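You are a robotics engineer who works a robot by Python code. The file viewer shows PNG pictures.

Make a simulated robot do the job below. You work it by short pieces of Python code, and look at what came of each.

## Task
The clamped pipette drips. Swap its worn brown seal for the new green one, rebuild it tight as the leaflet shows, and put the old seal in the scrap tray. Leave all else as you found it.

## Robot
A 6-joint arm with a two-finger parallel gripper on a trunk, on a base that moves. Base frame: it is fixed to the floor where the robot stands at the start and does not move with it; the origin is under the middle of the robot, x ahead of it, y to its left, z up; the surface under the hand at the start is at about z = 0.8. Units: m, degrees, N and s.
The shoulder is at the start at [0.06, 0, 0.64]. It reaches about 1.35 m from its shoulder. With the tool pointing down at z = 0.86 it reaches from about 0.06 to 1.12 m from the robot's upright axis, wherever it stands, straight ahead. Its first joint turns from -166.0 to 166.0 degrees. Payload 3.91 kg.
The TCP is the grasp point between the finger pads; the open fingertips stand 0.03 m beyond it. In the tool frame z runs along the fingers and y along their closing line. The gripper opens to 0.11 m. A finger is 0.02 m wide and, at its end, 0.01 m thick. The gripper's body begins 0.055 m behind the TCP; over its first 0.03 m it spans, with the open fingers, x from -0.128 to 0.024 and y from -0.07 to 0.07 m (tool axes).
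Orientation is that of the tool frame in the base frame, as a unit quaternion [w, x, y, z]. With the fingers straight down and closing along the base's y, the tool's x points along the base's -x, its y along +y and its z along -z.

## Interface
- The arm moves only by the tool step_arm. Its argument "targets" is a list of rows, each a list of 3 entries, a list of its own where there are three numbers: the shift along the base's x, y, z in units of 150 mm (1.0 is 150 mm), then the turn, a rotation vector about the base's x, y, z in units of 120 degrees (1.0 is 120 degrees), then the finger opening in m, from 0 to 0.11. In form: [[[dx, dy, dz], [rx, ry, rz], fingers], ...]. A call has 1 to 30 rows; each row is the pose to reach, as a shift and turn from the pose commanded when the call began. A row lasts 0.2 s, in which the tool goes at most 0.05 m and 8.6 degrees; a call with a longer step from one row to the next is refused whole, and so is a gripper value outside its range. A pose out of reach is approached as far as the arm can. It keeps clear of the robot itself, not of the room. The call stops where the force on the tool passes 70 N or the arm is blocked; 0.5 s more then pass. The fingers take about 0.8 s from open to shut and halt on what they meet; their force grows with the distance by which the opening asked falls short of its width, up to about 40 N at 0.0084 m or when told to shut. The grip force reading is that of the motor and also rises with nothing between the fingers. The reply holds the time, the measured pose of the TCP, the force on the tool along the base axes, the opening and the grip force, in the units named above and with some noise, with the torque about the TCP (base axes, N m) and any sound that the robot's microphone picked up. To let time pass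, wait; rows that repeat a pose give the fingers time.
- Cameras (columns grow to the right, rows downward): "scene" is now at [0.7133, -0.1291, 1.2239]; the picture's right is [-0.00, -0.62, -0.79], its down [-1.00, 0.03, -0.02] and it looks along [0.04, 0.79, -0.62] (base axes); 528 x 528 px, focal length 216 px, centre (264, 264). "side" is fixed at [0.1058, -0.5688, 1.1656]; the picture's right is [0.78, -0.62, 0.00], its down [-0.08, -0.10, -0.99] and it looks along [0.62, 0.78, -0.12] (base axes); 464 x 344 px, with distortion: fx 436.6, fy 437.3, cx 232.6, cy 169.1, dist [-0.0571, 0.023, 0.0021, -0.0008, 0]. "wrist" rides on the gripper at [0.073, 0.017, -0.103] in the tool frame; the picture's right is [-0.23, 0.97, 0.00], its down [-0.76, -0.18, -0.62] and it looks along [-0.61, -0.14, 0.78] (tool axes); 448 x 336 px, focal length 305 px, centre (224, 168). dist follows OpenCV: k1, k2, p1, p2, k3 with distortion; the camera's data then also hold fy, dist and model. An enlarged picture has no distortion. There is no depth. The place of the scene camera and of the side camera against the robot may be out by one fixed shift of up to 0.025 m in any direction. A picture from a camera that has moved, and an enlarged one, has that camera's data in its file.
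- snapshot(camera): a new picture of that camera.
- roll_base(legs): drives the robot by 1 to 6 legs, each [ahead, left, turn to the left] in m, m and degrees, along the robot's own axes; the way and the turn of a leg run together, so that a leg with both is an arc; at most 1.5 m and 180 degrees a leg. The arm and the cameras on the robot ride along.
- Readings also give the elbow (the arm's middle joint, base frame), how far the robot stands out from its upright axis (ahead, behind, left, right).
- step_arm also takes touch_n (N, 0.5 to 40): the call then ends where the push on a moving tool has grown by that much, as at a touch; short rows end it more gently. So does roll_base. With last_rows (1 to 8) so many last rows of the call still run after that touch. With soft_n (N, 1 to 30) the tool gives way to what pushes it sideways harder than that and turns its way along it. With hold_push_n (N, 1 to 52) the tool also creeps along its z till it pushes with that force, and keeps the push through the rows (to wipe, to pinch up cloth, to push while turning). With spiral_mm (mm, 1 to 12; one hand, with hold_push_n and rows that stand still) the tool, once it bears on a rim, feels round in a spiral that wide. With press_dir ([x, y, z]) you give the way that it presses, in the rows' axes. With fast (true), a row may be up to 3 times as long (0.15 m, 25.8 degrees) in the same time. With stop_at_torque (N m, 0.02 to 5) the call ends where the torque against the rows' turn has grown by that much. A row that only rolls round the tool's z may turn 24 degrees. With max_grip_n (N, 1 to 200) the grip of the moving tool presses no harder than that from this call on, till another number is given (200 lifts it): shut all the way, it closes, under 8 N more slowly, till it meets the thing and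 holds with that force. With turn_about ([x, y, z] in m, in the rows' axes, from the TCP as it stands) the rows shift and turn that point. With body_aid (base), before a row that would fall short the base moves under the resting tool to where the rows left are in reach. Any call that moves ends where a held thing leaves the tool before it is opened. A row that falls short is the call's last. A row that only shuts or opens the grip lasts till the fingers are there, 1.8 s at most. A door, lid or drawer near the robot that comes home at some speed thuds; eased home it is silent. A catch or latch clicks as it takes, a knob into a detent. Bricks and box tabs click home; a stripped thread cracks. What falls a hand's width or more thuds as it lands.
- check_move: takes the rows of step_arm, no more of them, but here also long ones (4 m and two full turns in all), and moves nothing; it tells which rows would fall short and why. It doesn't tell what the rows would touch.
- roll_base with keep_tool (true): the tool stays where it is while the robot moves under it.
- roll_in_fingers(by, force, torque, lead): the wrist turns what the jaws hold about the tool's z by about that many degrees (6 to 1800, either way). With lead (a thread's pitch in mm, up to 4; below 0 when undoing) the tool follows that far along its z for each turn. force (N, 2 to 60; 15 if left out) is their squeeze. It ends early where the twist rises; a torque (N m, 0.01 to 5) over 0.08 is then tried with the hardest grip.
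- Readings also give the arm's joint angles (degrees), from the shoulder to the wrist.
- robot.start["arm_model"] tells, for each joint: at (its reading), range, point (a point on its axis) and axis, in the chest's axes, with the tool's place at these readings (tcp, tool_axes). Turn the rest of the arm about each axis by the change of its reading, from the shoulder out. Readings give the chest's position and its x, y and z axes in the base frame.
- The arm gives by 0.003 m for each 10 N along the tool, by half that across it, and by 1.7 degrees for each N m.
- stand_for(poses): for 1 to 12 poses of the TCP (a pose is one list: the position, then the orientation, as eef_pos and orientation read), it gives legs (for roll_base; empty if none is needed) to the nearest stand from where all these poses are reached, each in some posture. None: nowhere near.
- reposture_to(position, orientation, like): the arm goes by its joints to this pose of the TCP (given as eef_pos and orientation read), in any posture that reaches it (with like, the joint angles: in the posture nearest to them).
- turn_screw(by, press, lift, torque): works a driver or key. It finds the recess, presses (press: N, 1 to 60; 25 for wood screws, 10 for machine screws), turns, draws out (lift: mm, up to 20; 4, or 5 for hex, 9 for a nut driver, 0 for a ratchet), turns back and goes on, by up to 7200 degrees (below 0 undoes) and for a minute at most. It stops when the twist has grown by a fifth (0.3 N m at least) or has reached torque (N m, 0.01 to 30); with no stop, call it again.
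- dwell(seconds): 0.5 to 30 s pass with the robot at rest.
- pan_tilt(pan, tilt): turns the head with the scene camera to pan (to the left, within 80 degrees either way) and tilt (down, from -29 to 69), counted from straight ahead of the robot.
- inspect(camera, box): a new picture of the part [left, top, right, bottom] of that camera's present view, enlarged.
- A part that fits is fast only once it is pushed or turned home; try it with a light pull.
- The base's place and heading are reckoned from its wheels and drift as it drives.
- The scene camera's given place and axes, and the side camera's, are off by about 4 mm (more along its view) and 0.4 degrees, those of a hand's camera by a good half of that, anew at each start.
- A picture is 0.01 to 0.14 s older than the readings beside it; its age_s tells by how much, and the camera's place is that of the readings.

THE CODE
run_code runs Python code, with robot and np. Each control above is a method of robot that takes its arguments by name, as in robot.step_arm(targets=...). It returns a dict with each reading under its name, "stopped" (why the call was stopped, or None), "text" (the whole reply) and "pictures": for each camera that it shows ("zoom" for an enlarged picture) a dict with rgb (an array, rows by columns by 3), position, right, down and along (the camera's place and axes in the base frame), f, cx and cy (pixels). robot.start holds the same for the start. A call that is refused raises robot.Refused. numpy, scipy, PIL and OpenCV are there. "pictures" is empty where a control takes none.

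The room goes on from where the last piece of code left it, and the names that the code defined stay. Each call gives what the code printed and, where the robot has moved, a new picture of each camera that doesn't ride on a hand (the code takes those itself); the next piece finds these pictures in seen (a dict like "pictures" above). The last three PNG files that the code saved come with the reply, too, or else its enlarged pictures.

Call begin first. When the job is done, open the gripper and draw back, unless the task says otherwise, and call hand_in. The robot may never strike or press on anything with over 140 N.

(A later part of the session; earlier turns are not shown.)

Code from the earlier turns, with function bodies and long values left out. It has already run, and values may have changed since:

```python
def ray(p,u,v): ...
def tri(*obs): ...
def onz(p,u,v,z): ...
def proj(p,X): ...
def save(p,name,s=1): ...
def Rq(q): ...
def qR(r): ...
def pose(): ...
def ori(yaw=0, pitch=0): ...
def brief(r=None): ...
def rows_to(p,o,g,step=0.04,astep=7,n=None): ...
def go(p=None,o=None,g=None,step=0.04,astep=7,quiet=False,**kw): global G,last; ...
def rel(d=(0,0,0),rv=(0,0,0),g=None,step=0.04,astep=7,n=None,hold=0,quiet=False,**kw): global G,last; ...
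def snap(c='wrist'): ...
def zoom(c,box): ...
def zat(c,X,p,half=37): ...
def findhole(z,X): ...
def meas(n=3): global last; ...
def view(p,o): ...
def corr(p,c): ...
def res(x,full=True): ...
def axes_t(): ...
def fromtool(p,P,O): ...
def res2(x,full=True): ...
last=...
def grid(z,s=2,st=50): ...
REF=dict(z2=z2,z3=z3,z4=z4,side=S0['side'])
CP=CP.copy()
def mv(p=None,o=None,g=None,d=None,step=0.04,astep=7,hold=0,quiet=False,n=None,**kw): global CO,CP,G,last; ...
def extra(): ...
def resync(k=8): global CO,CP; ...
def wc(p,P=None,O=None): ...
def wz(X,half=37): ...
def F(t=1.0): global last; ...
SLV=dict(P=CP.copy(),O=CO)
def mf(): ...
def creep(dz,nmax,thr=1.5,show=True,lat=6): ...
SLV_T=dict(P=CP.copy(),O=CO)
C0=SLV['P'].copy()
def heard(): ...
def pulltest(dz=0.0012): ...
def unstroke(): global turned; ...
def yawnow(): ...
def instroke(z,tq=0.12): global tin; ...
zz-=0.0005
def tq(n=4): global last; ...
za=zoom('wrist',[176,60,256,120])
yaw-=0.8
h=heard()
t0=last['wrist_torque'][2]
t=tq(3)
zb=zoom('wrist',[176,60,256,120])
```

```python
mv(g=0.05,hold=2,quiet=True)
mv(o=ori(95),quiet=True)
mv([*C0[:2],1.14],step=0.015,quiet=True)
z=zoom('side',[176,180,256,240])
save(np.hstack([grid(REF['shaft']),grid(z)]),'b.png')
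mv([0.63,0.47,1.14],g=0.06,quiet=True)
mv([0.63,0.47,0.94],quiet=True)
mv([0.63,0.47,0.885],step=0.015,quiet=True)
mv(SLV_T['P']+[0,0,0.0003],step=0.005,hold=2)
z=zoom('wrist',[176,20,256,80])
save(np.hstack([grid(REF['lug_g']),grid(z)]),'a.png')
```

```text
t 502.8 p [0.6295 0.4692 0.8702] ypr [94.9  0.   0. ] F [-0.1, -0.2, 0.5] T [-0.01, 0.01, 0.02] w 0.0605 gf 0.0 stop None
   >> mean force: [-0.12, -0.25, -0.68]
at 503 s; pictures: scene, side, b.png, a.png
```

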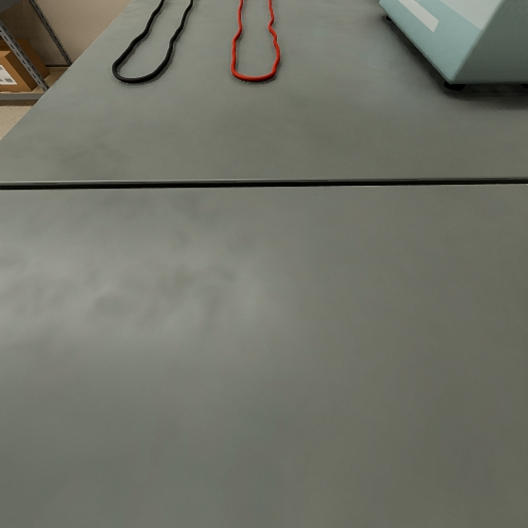

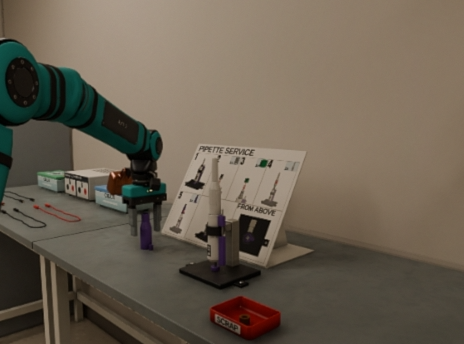

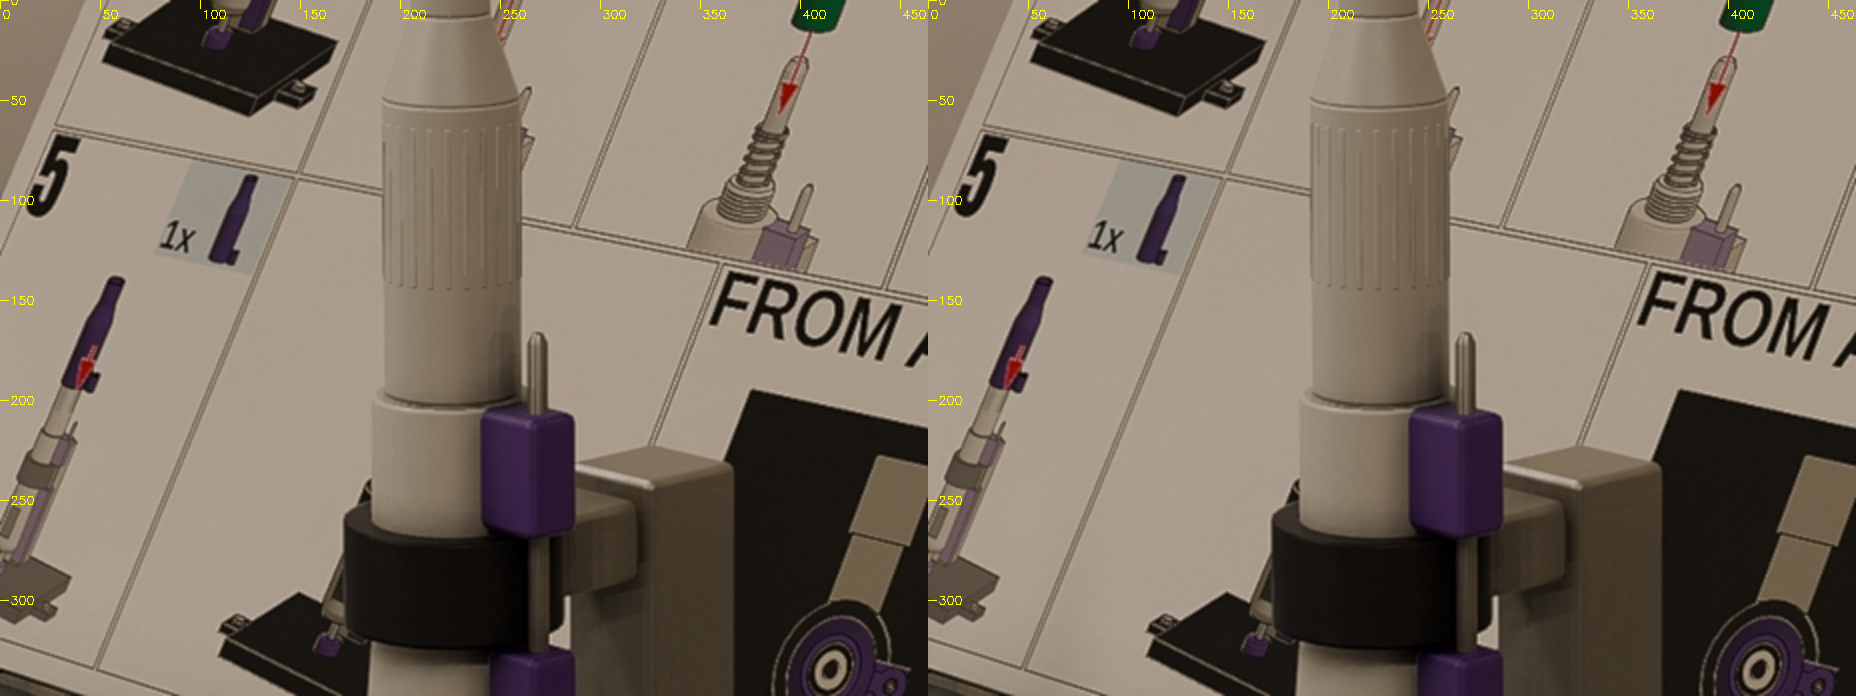

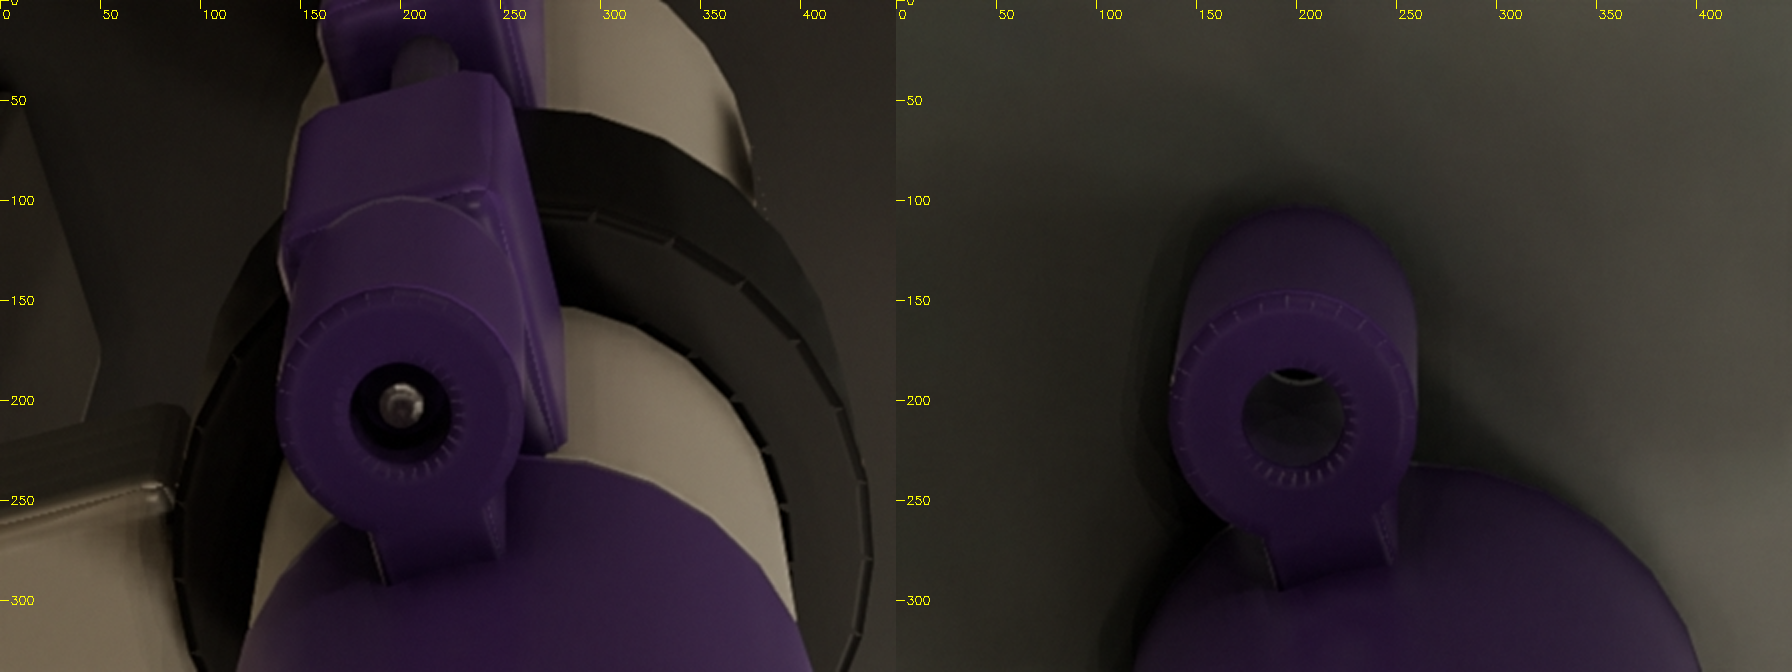

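```python
mv(d=[0.0002,0.0002,0],g=0.039,hold=2,quiet=True)
mv(g=0.0,hold=3,max_grip_n=25)
mv(d=[0,0,0.03],step=0.008,quiet=True)
mv([CP[0],CP[1],1.173],quiet=True)
mv([*SLV['P'][:2],1.173],step=0.03,quiet=True)
mv(SLV['P']+[0,0,0.127],step=0.008,hold=2)
dz=0.127
z=zoom('wrist',[176,10,256,70]);s=zoom('side',[176,180-dz*440,256,240-dz*440])
save(np.hstack([grid(REF['up'][dz][0]),grid(z)]),'a.png')
save(np.hstack([grid(REF['up'][dz][1]),grid(s)]),'b.png')
```

```text
t 505.2 p [0.6313 0.4697 0.871 ] ypr [95.1  0.2  0.2] F [0.4, -0.4, 0.6] T [-0.01, 0.02, 0.02] w 0.0315 gf 23.0 stop None
   >> mean force: [0.07, 0.11, -0.15]
t 512.7 p [0.6549 0.1878 1.1397] ypr [95.1  0.1  0.3] F [0.0, 0.4, -0.3] T [-0.03, 0.02, 0.0] w 0.0315 gf 24.0 stop None
   >> mean force: [-0.09, 0.48, -0.74]
at 513 s; pictures: scene, side, a.png, b.png
```

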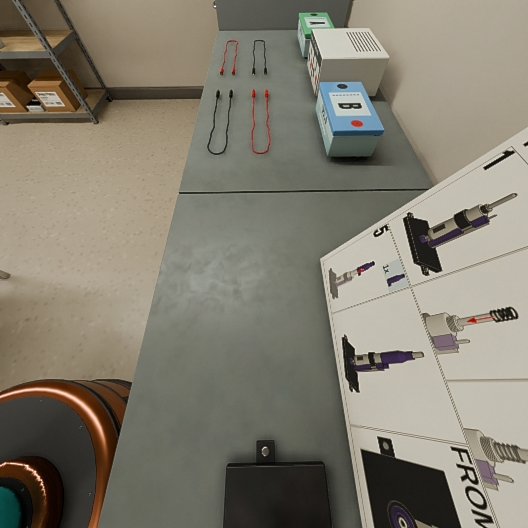

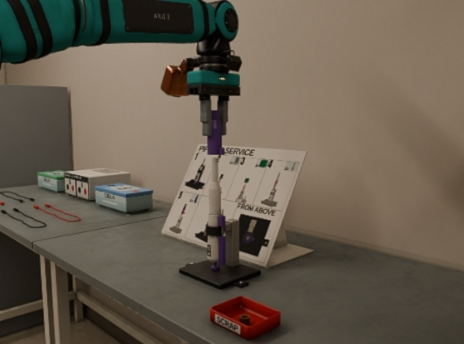

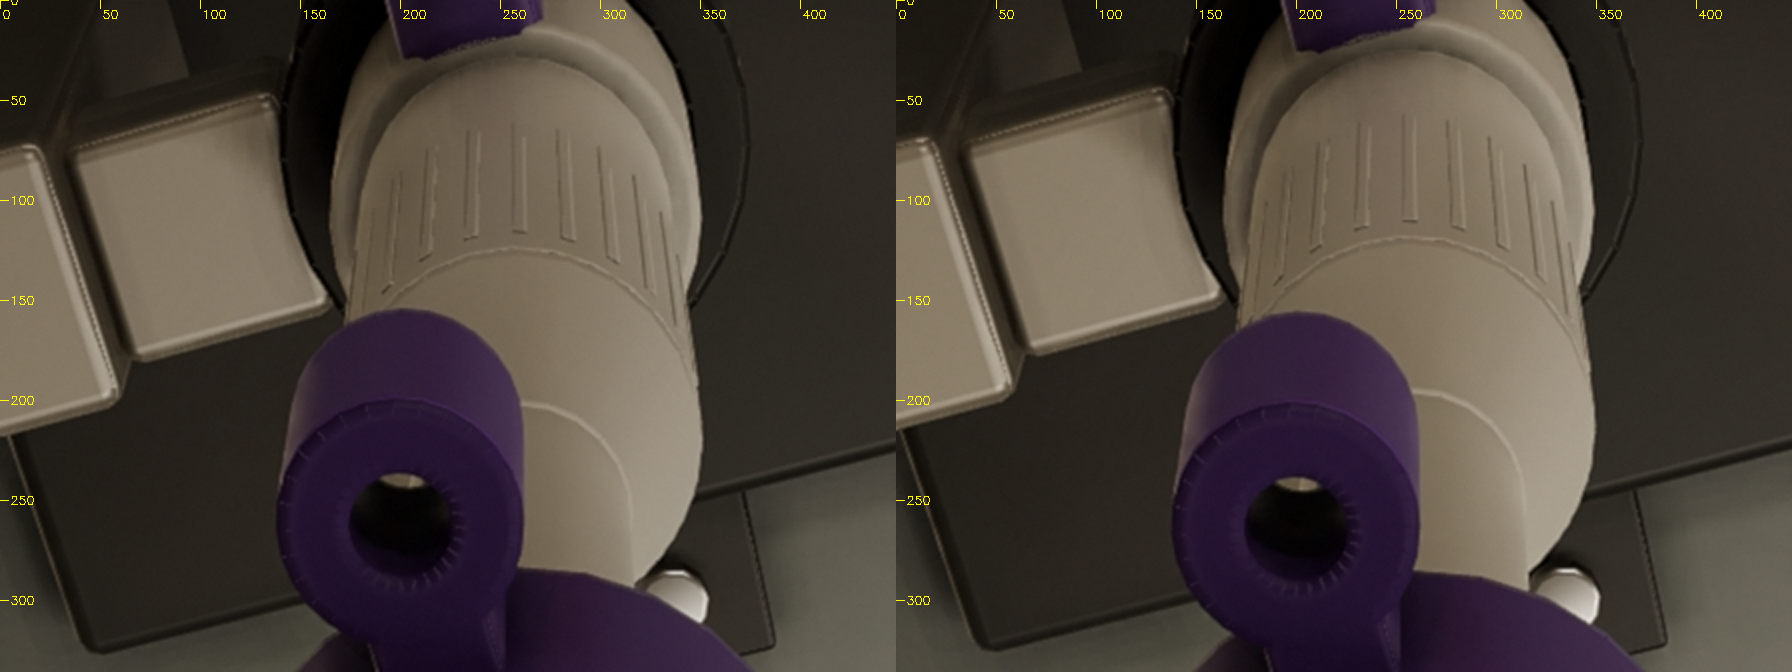

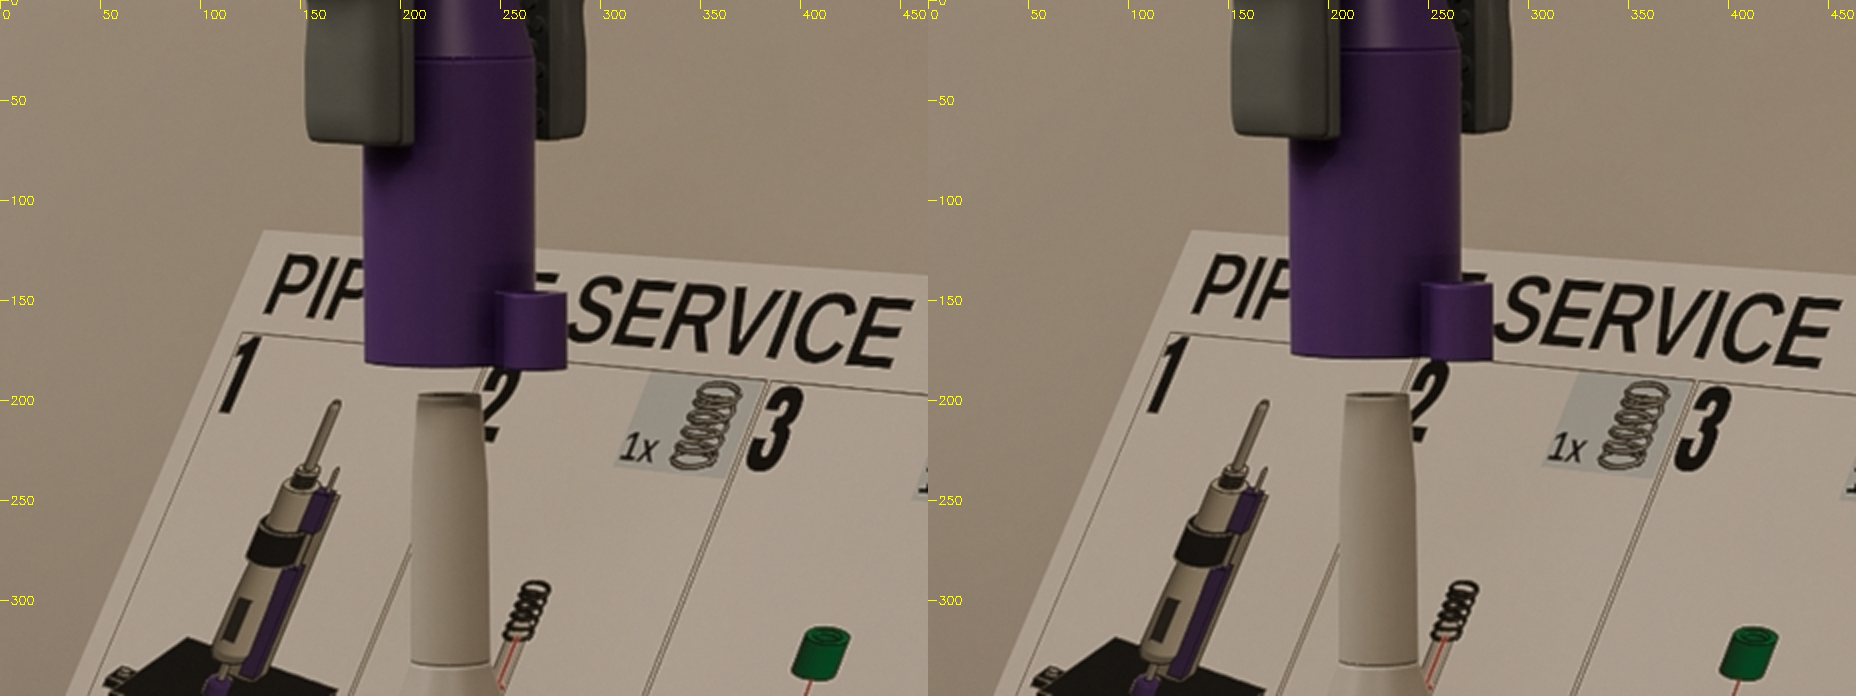

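```python
mv(d=[0.0002,-0.0003,-0.057],step=0.005,hold=2,quiet=True);print(mf(),last['stopped'])
creep(-0.004,13,thr=2.5,lat=3.5)
dz=0.018
z=zoom('wrist',[176,10,256,70]);s=zoom('side',[176,180-dz*440,256,240-dz*440])
save(np.hstack([grid(REF['up'][dz][0]),grid(z)]),'a.png')
save(np.hstack([grid(REF['up'][dz][1]),grid(s)]),'b.png')
```

```text
[ 0.07  0.5  -0.58] None
1.079 [-0.27 -0.11 -0.05] [0.6555, 0.1871, 1.0807] 0.0315 [] 
1.075 [-0.06 -0.03 -0.32] [0.6551, 0.1869, 1.0752] 0.0315 [] 
1.071 [ 0.07  0.14 -0.44] [0.6551, 0.1866, 1.0717] 0.0315 [] 
1.067 [ 0.03 -0.08 -0.24] [0.656, 0.1857, 1.068] 0.0315 [] 
1.063 [ 0.    0.04 -0.39] [0.6557, 0.1872, 1.0642] 0.0315 [] 
1.059 [0.09 0.54 0.01] [0.6554, 0.1884, 1.0591] 0.0315 [] 
1.055 [-0.13  0.12 -0.35] [0.6555, 0.188, 1.0552] 0.0315 [] 
1.051 [ 0.11  0.08 -0.1 ] [0.6561, 0.1871, 1.0518] 0.0315 [] 
1.047 [ 0.28 -0.21 -0.28] [0.6545, 0.1882, 1.0474] 0.0315 [] 
1.043 [-0.08 -0.3  -0.43] [0.6548, 0.1875, 1.0432] 0.0315 [] 
1.039 [ 0.21 -0.59  0.01] [0.6548, 0.1875, 1.0397] 0.0315 [] 
1.035 [ 0.02  0.34 -0.49] [0.6555, 0.1872, 1.036] 0.0315 [] 
1.031 [ 0.12  0.01 -0.4 ] [0.6559, 0.187, 1.0323] 0.0315 []
at 527 s; pictures: scene, side, a.png, b.png
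```

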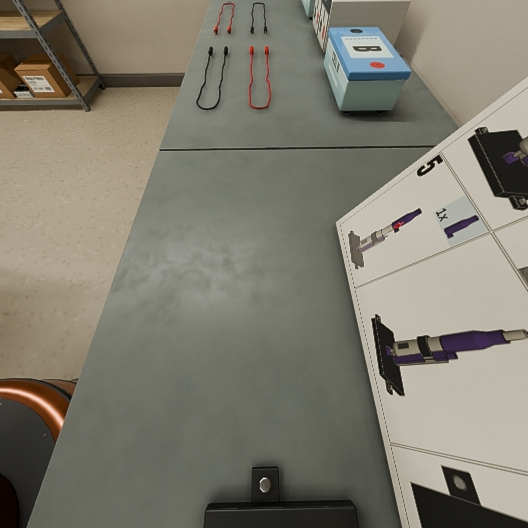

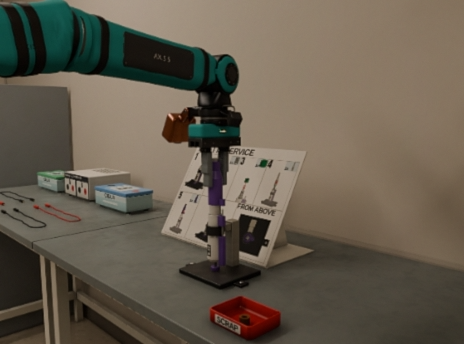

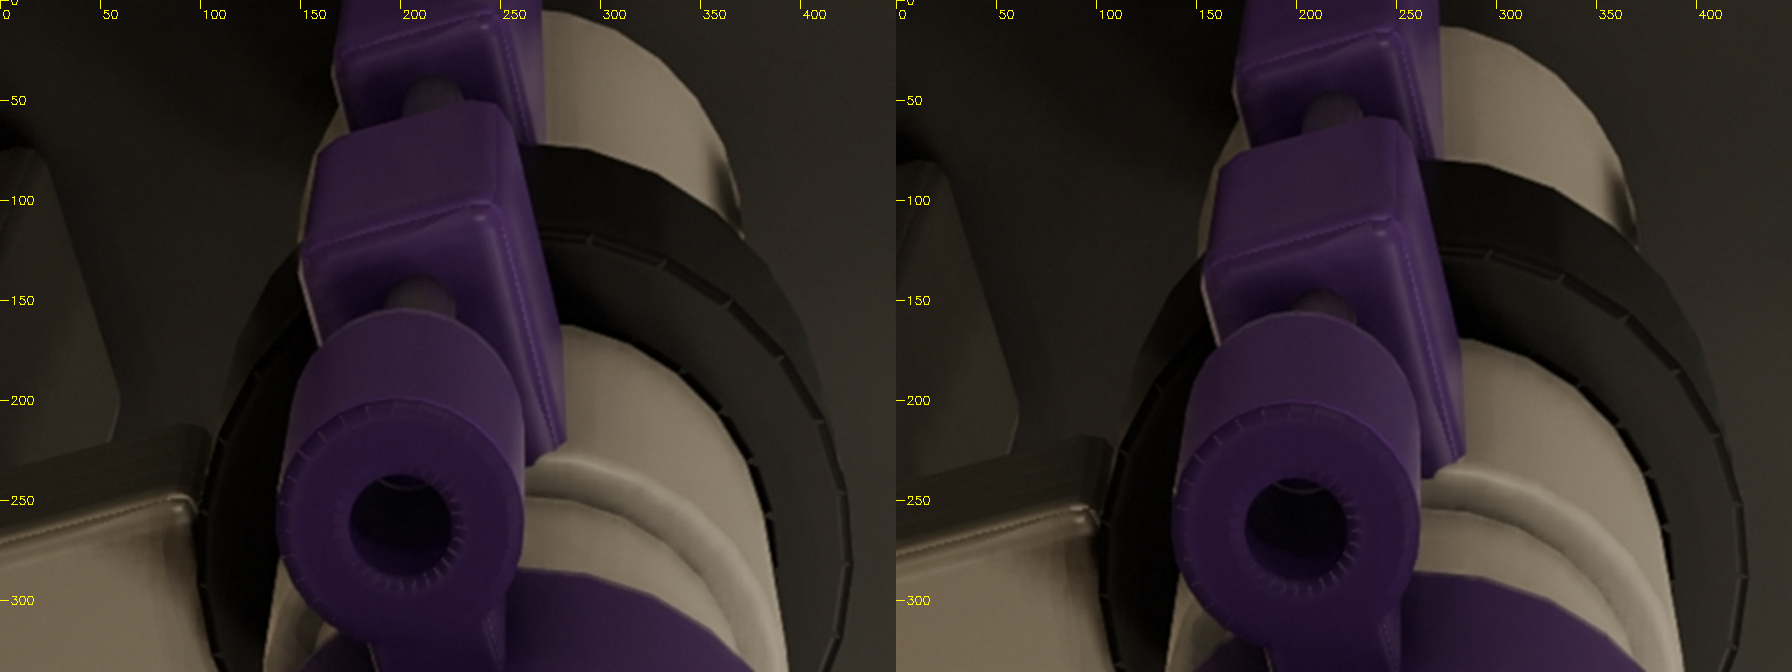

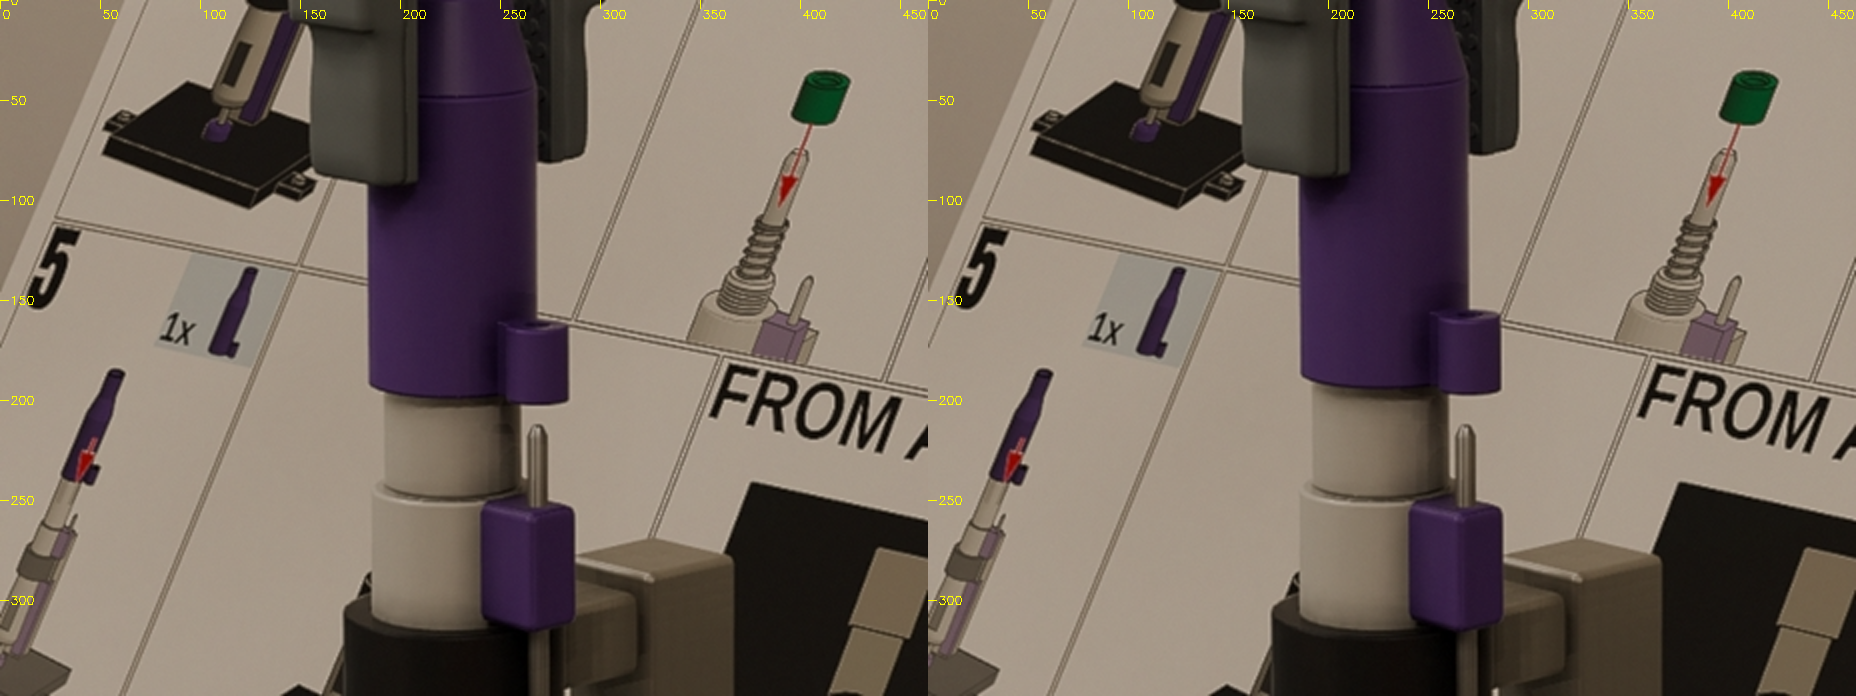

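```python
mv(d=[-0.0002,0.0008,-0.003],hold=2,quiet=True);print(mf())
creep(-0.002,6,thr=3,lat=4)
if abs(mf()[2])<3: creep(-0.0007,12,thr=12,lat=8)
z=zoom('wrist',[176,20,256,80])
save(np.hstack([grid(REF['lug_g']),grid(z)]),'a.png')
save(np.hstack([grid(REF['z3']),grid(zoom('side',[176,200,254,258]))]),'b.png')
```

```text
[ 0.28 -0.28 -0.63]
1.026 [ 0.46  0.63 -0.34] [0.6563, 0.188, 1.027] 0.0315 [] 
1.024 [ 0.05 -0.12 -0.19] [0.6552, 0.1875, 1.0247] 0.0315 [] 
1.022 [ 0.36 -0.16 -0.09] [0.6551, 0.1884, 1.0223] 0.0315 [] 
1.02 [-0.25 -0.54  0.05] [0.6569, 0.1878, 1.0208] 0.0315 [] 
1.018 [-0.75 -0.59  0.27] [0.6558, 0.1876, 1.0186] 0.0315 [] 
1.016 [-0.56 -1.4   0.44] [0.6557, 0.1873, 1.0177] 0.0315 [] 
1.0153 [-0.16  0.   -0.23] [0.6552, 0.1873, 1.0153] 0.0315 [] 
1.0146 [-0.59 -0.76  0.46] [0.6552, 0.1875, 1.0151] 0.0315 [] 
1.0139 [-0.28 -1.15  0.61] [0.6561, 0.1882, 1.0144] 0.0315 [] 
1.0132 [-0.18 -1.54  0.47] [0.6561, 0.1882, 1.0143] 0.0315 [] 
1.0125 [ 0.06 -1.59  0.36] [0.6558, 0.1882, 1.0126] 0.0315 [] 
1.0118 [-0.27 -0.29  0.06] [0.6559, 0.1878, 1.0122] 0.0315 [] 
1.0111 [-0.02 -0.54  0.02] [0.6558, 0.1884, 1.0114] 0.0315 [] 
1.0104 [ 0.    0.07 -0.13] [0.6559, 0.188, 1.0111] 0.0315 [] 
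1.0097 [ 0.19 -0.99  2.15] [0.6557, 0.1879, 1.0115] 0.0315 ['heard: snap'] 
1.009 [-0.36 -1.74  4.82] [0.6558, 0.188, 1.0115] 0.0315 [] 
1.0083 [ 0.2  -1.66  5.5 ] [0.6557, 0.188, 1.0115] 0.0315 [] 
1.0076 [ 0.58 -1.5   8.21] [0.6557, 0.188, 1.0115] 0.0315 []
at 545 s; pictures: scene, side, a.png, b.png
```

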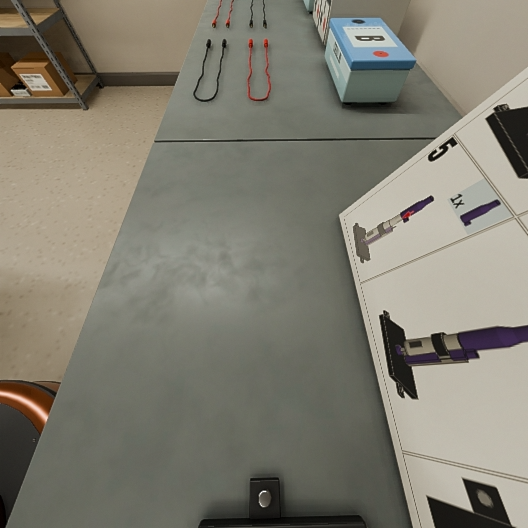

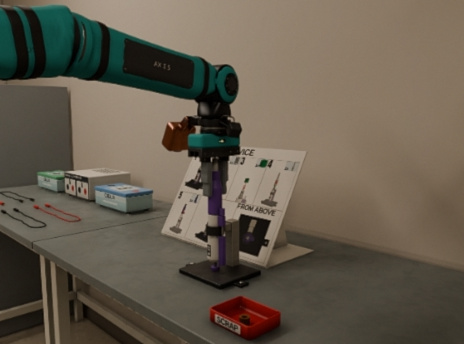

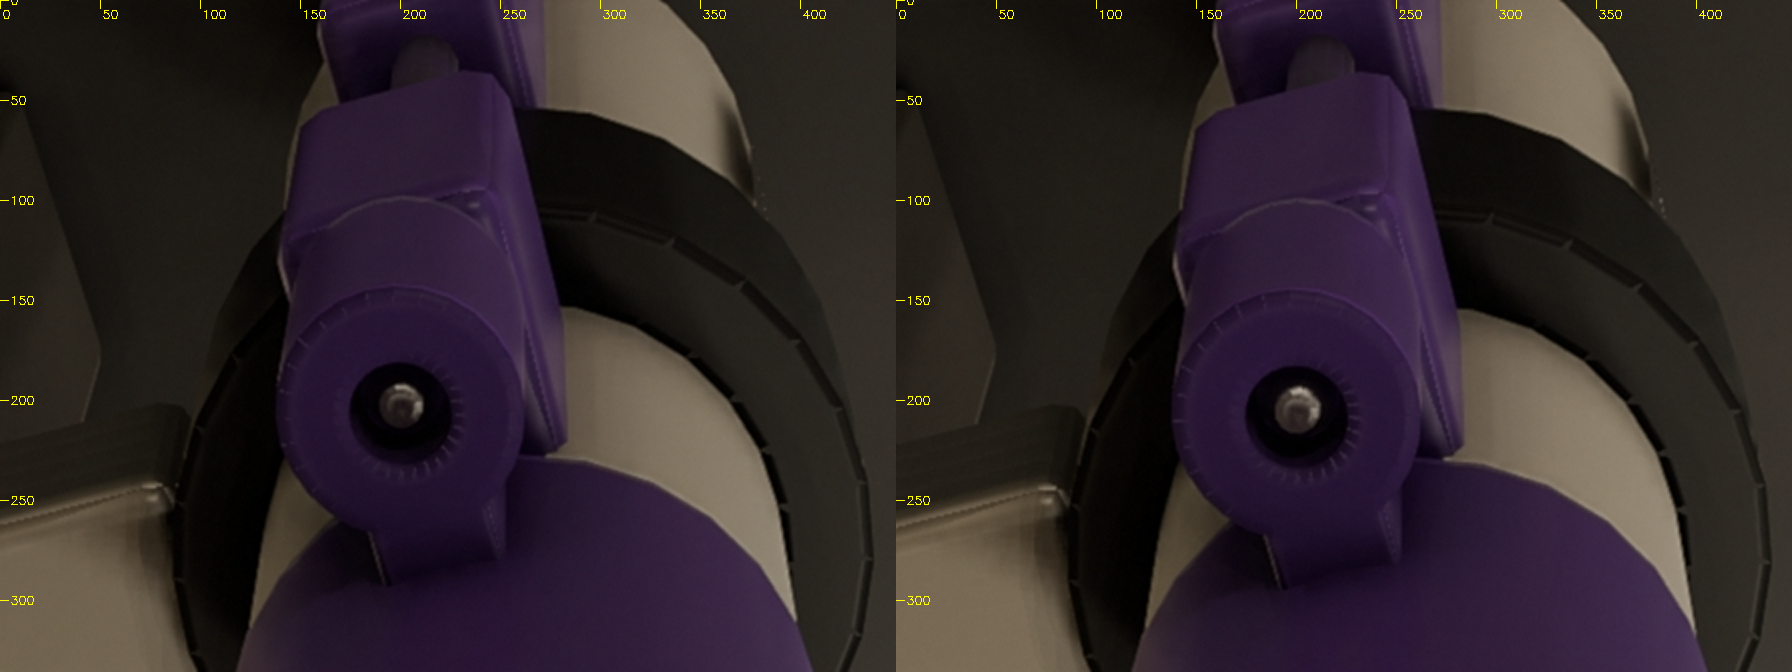

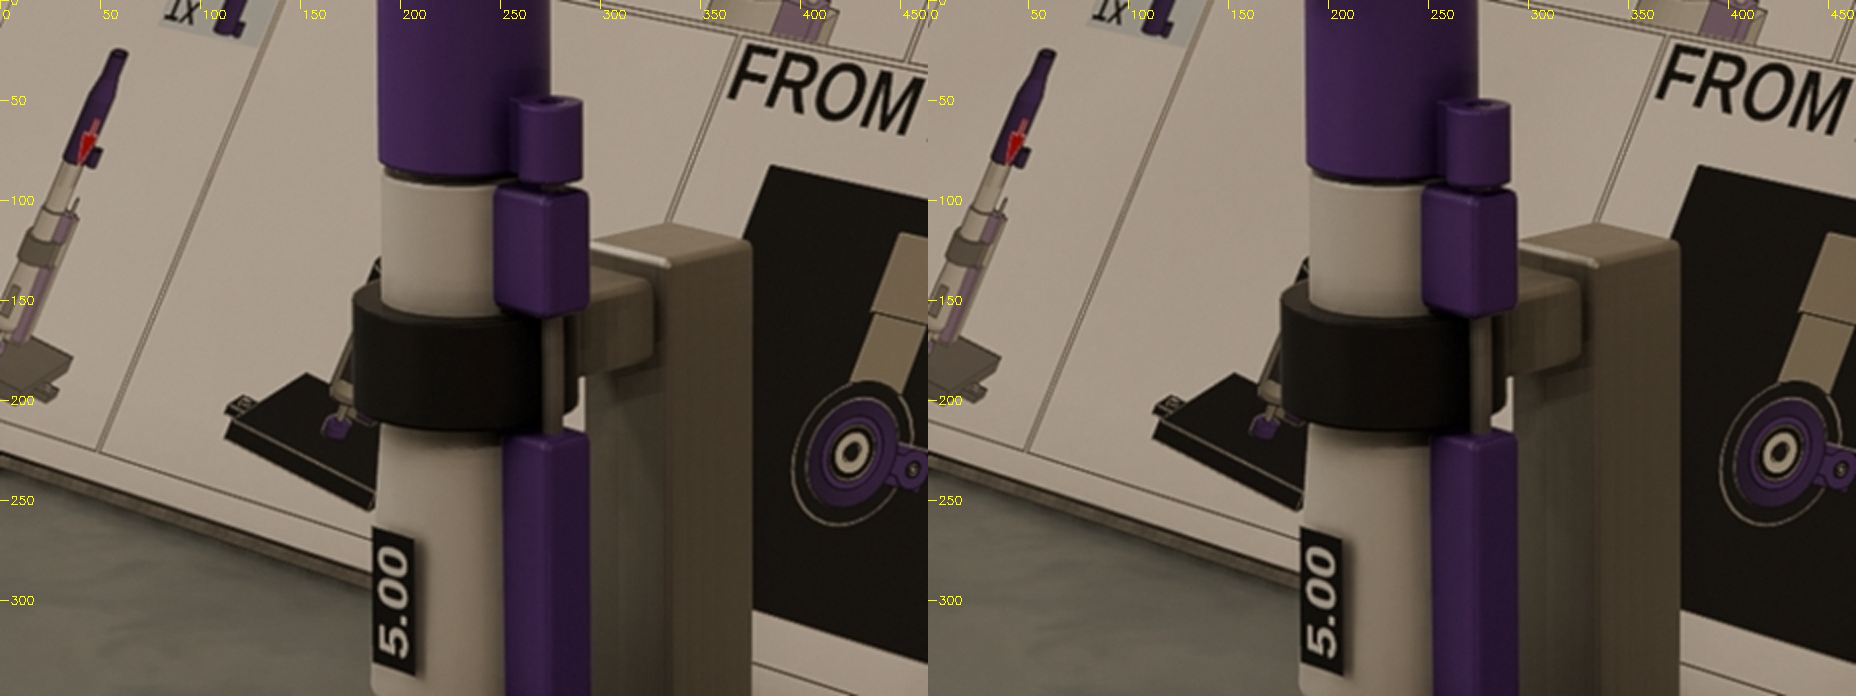

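```python
mv(d=[0,0,0.0015],hold=3);
mv(d=[0,0,0.0006],hold=3);
mv(g=0.04,hold=2);mv(g=0.07,hold=2)
mv([CP[0],CP[1],1.15],step=0.015)
a=zoom('side',[176,150,254,208]);b=zoom('side',[176,200,254,258])
save(np.hstack([grid(REF['z2']),grid(a)]),'a.png')
save(np.hstack([grid(REF['z3']),grid(b)]),'b.png')
save(grid(snap()),'w.png')
```

```text
t 545.4 p [0.6557 0.188  1.0115] ypr [94.9 -0.2 -0. ] F [-0.1, -1.6, 6.6] T [-0.04, 0.04, -0.01] w 0.0315 gf 24.2 stop None
   >> mean force: [0.29, -1.69, 6.07]
t 546.3 p [0.6557 0.1879 1.0117] ypr [94.9 -0.2 -0. ] F [-0.7, -1.2, 4.4] T [-0.04, 0.06, -0.02] w 0.0315 gf 23.4 stop None
   >> mean force: [-0.15, -1.89, 3.87]
t 547.7 p [0.6557 0.1886 1.0118] ypr [94.9 -0.2 -0. ] F [-0.4, 0.7, -0.1] T [0.01, -0.01, 0.01] w 0.0401 gf 0.1 stop None
   >> mean force: [-0.14, -0.38, 0.32]
t 548.7 p [0.6558 0.1881 1.0115] ypr [94.9 -0.2  0.2] F [0.4, 0.3, -0.1] T [0.0, -0.03, 0.02] w 0.0699 gf 0.0 stop None
   >> mean force: [0.19, 0.08, -0.17]
t 551.2 p [0.6558 0.1871 1.1509] ypr [94.9 -0.3  0.2] F [0.2, -0.1, -0.6] T [0.02, 0.01, 0.01] w 0.0699 gf 0.1 stop None
at 551 s; pictures: scene, side, a.png, b.png, w.png
```

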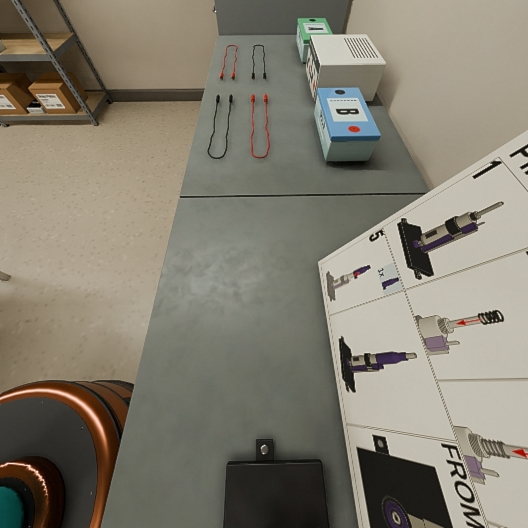

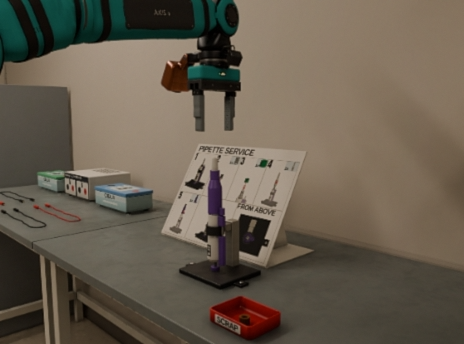

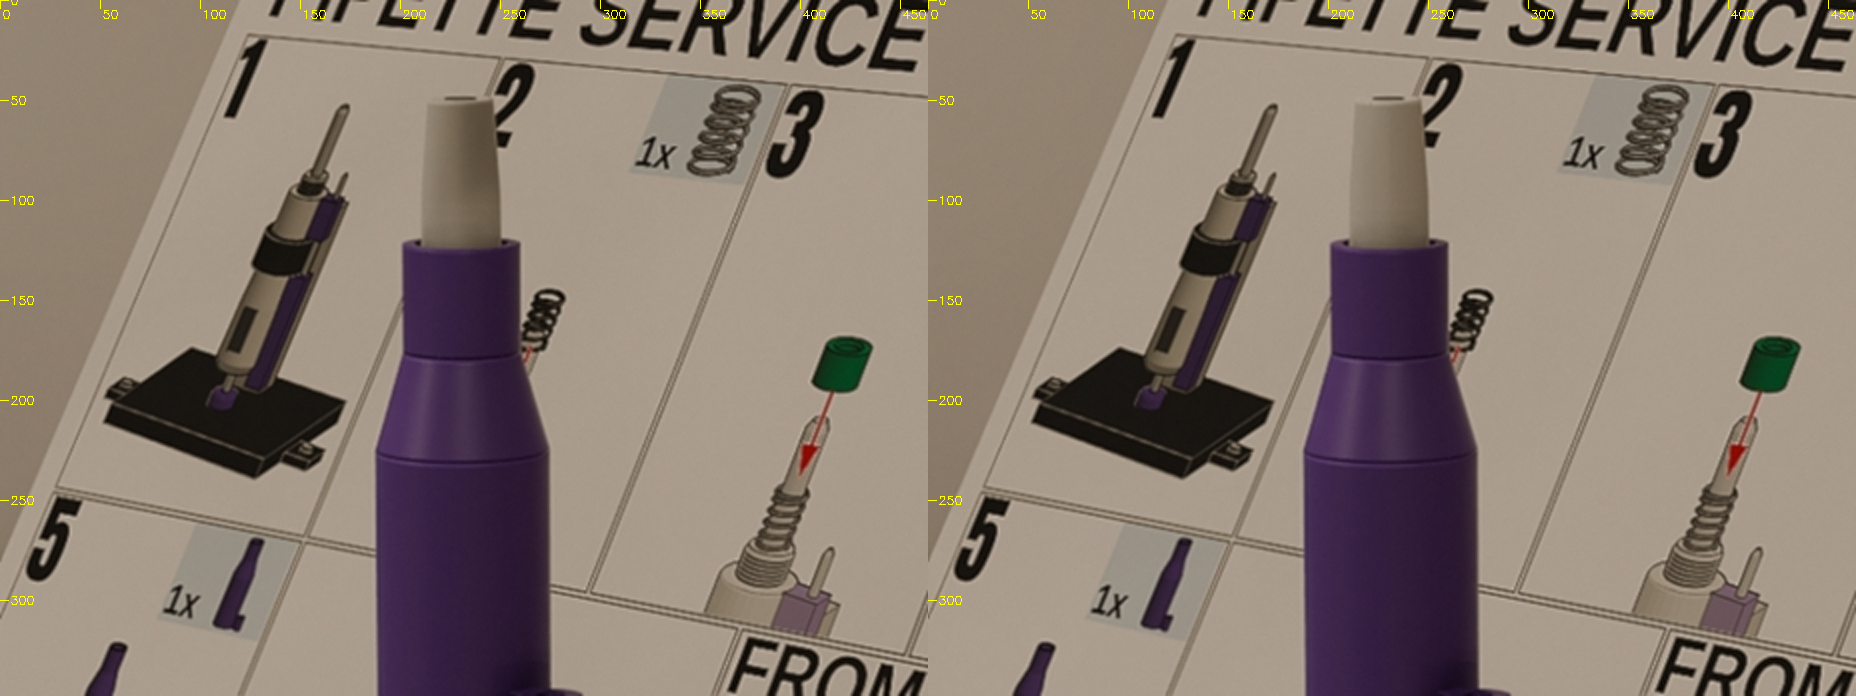

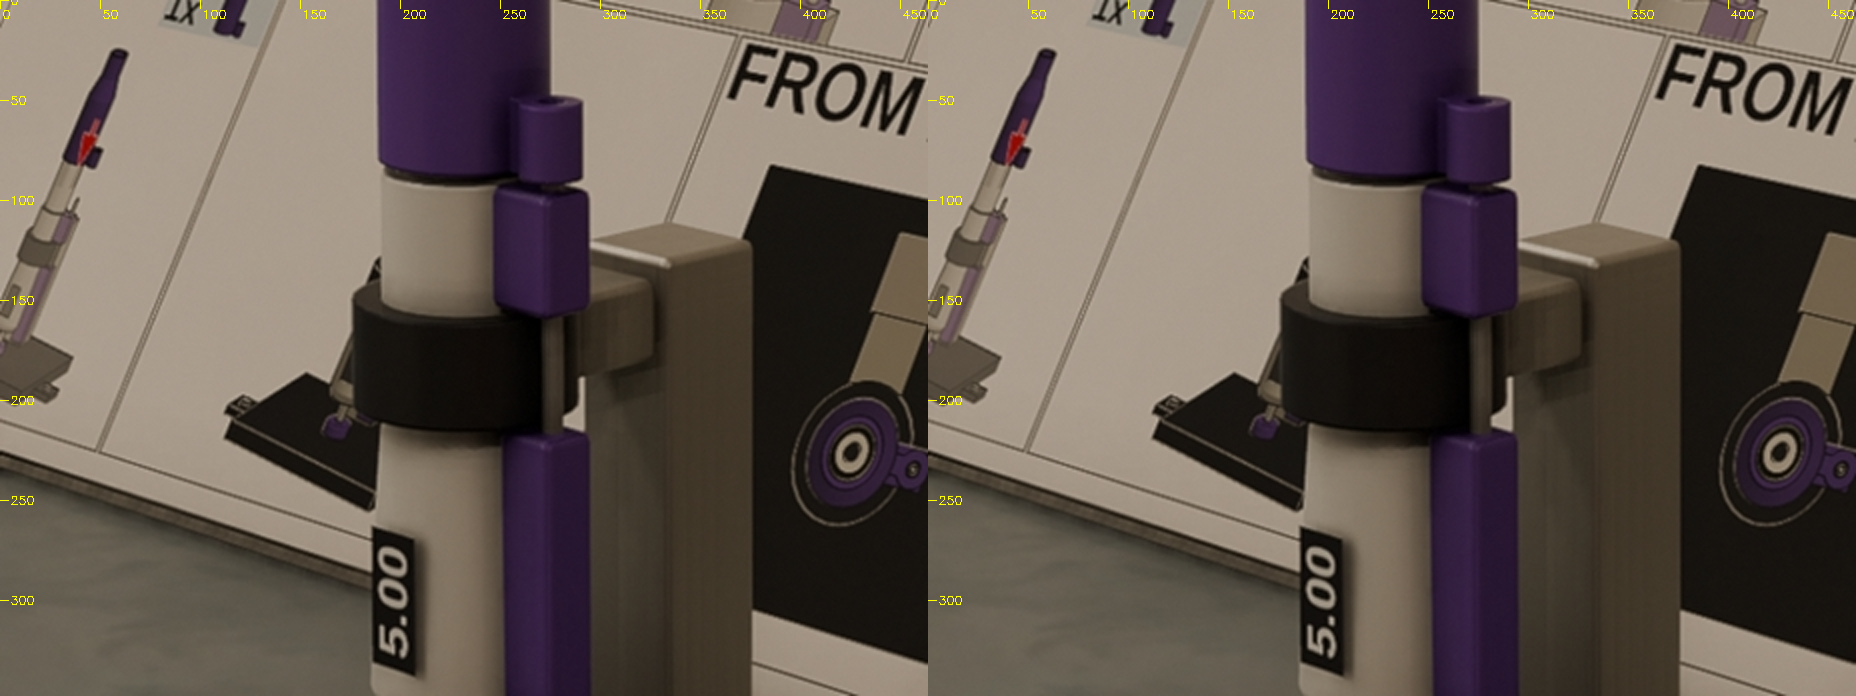

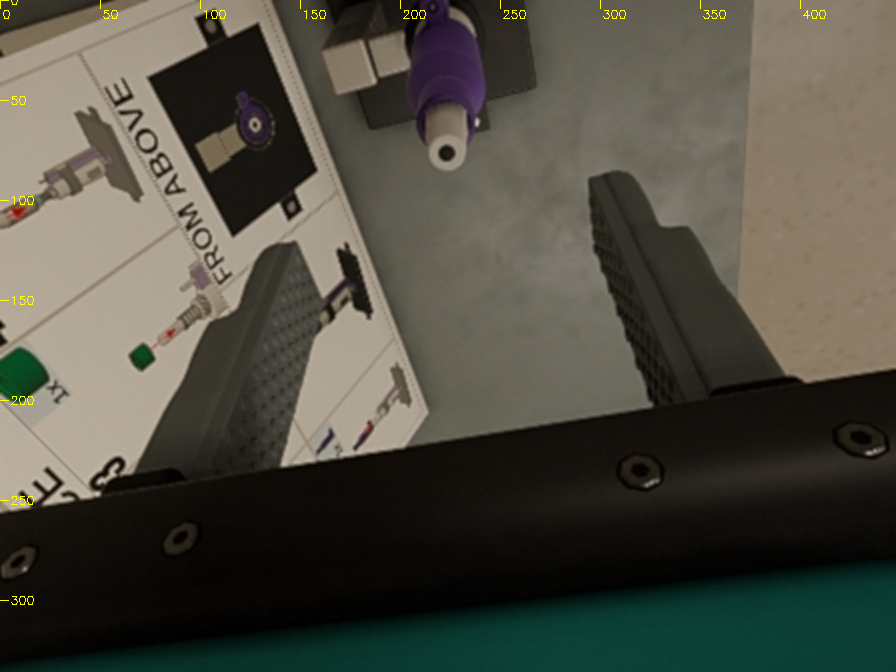

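```python
mv([0.6,0.1,1.22],g=0.11,quiet=True)
mv([0.47,0.05,1.25],ori(0),quiet=True)
last=robot.dwell(seconds=2);brief();extra()
save(np.hstack([grid(REF['side']),grid(snap('side'))]),'a.png')
save(zoom('side',[190,250,310,340]),'s.png',2)
```

```text
t 558.1 p [0.4697 0.0495 1.2516] ypr [-0.1 -0.  -0.1] F [-0.3, -0.4, -0.3] T [0.02, 0.01, -0.01] w 0.1101 gf 0.2 stop None
   >> mean force: [-0.13, -0.07, 0.0]
at 558 s; pictures: scene, side, a.png, s.png
```

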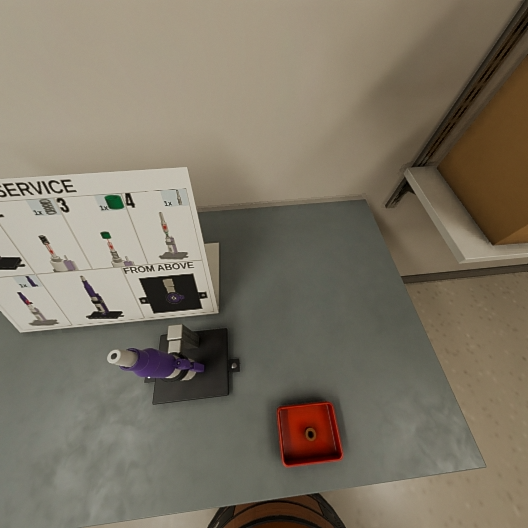

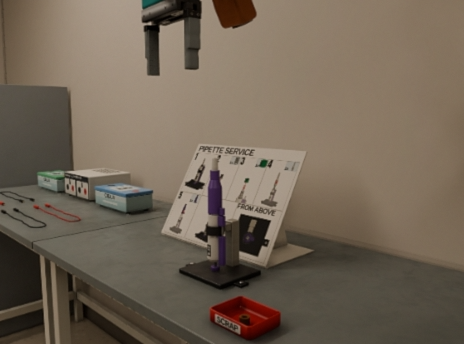

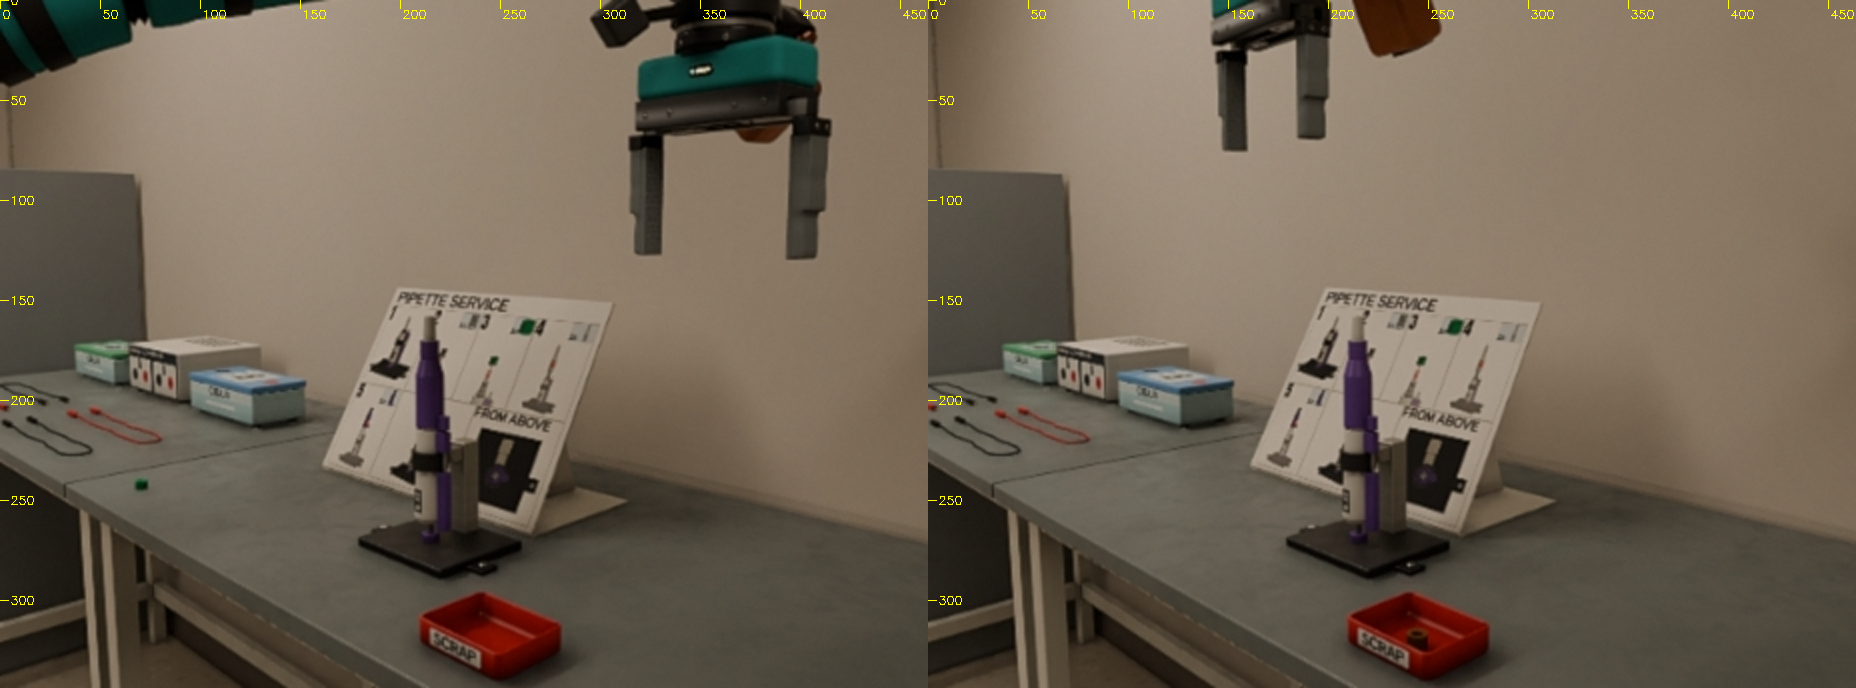

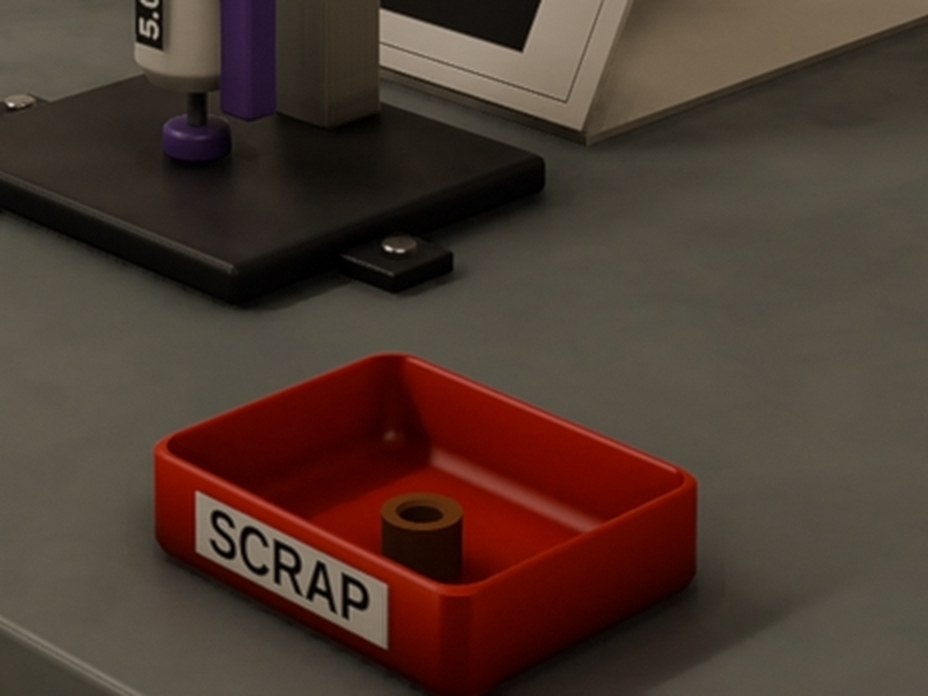

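Request:
hand_in()

```text
Handed in.
```

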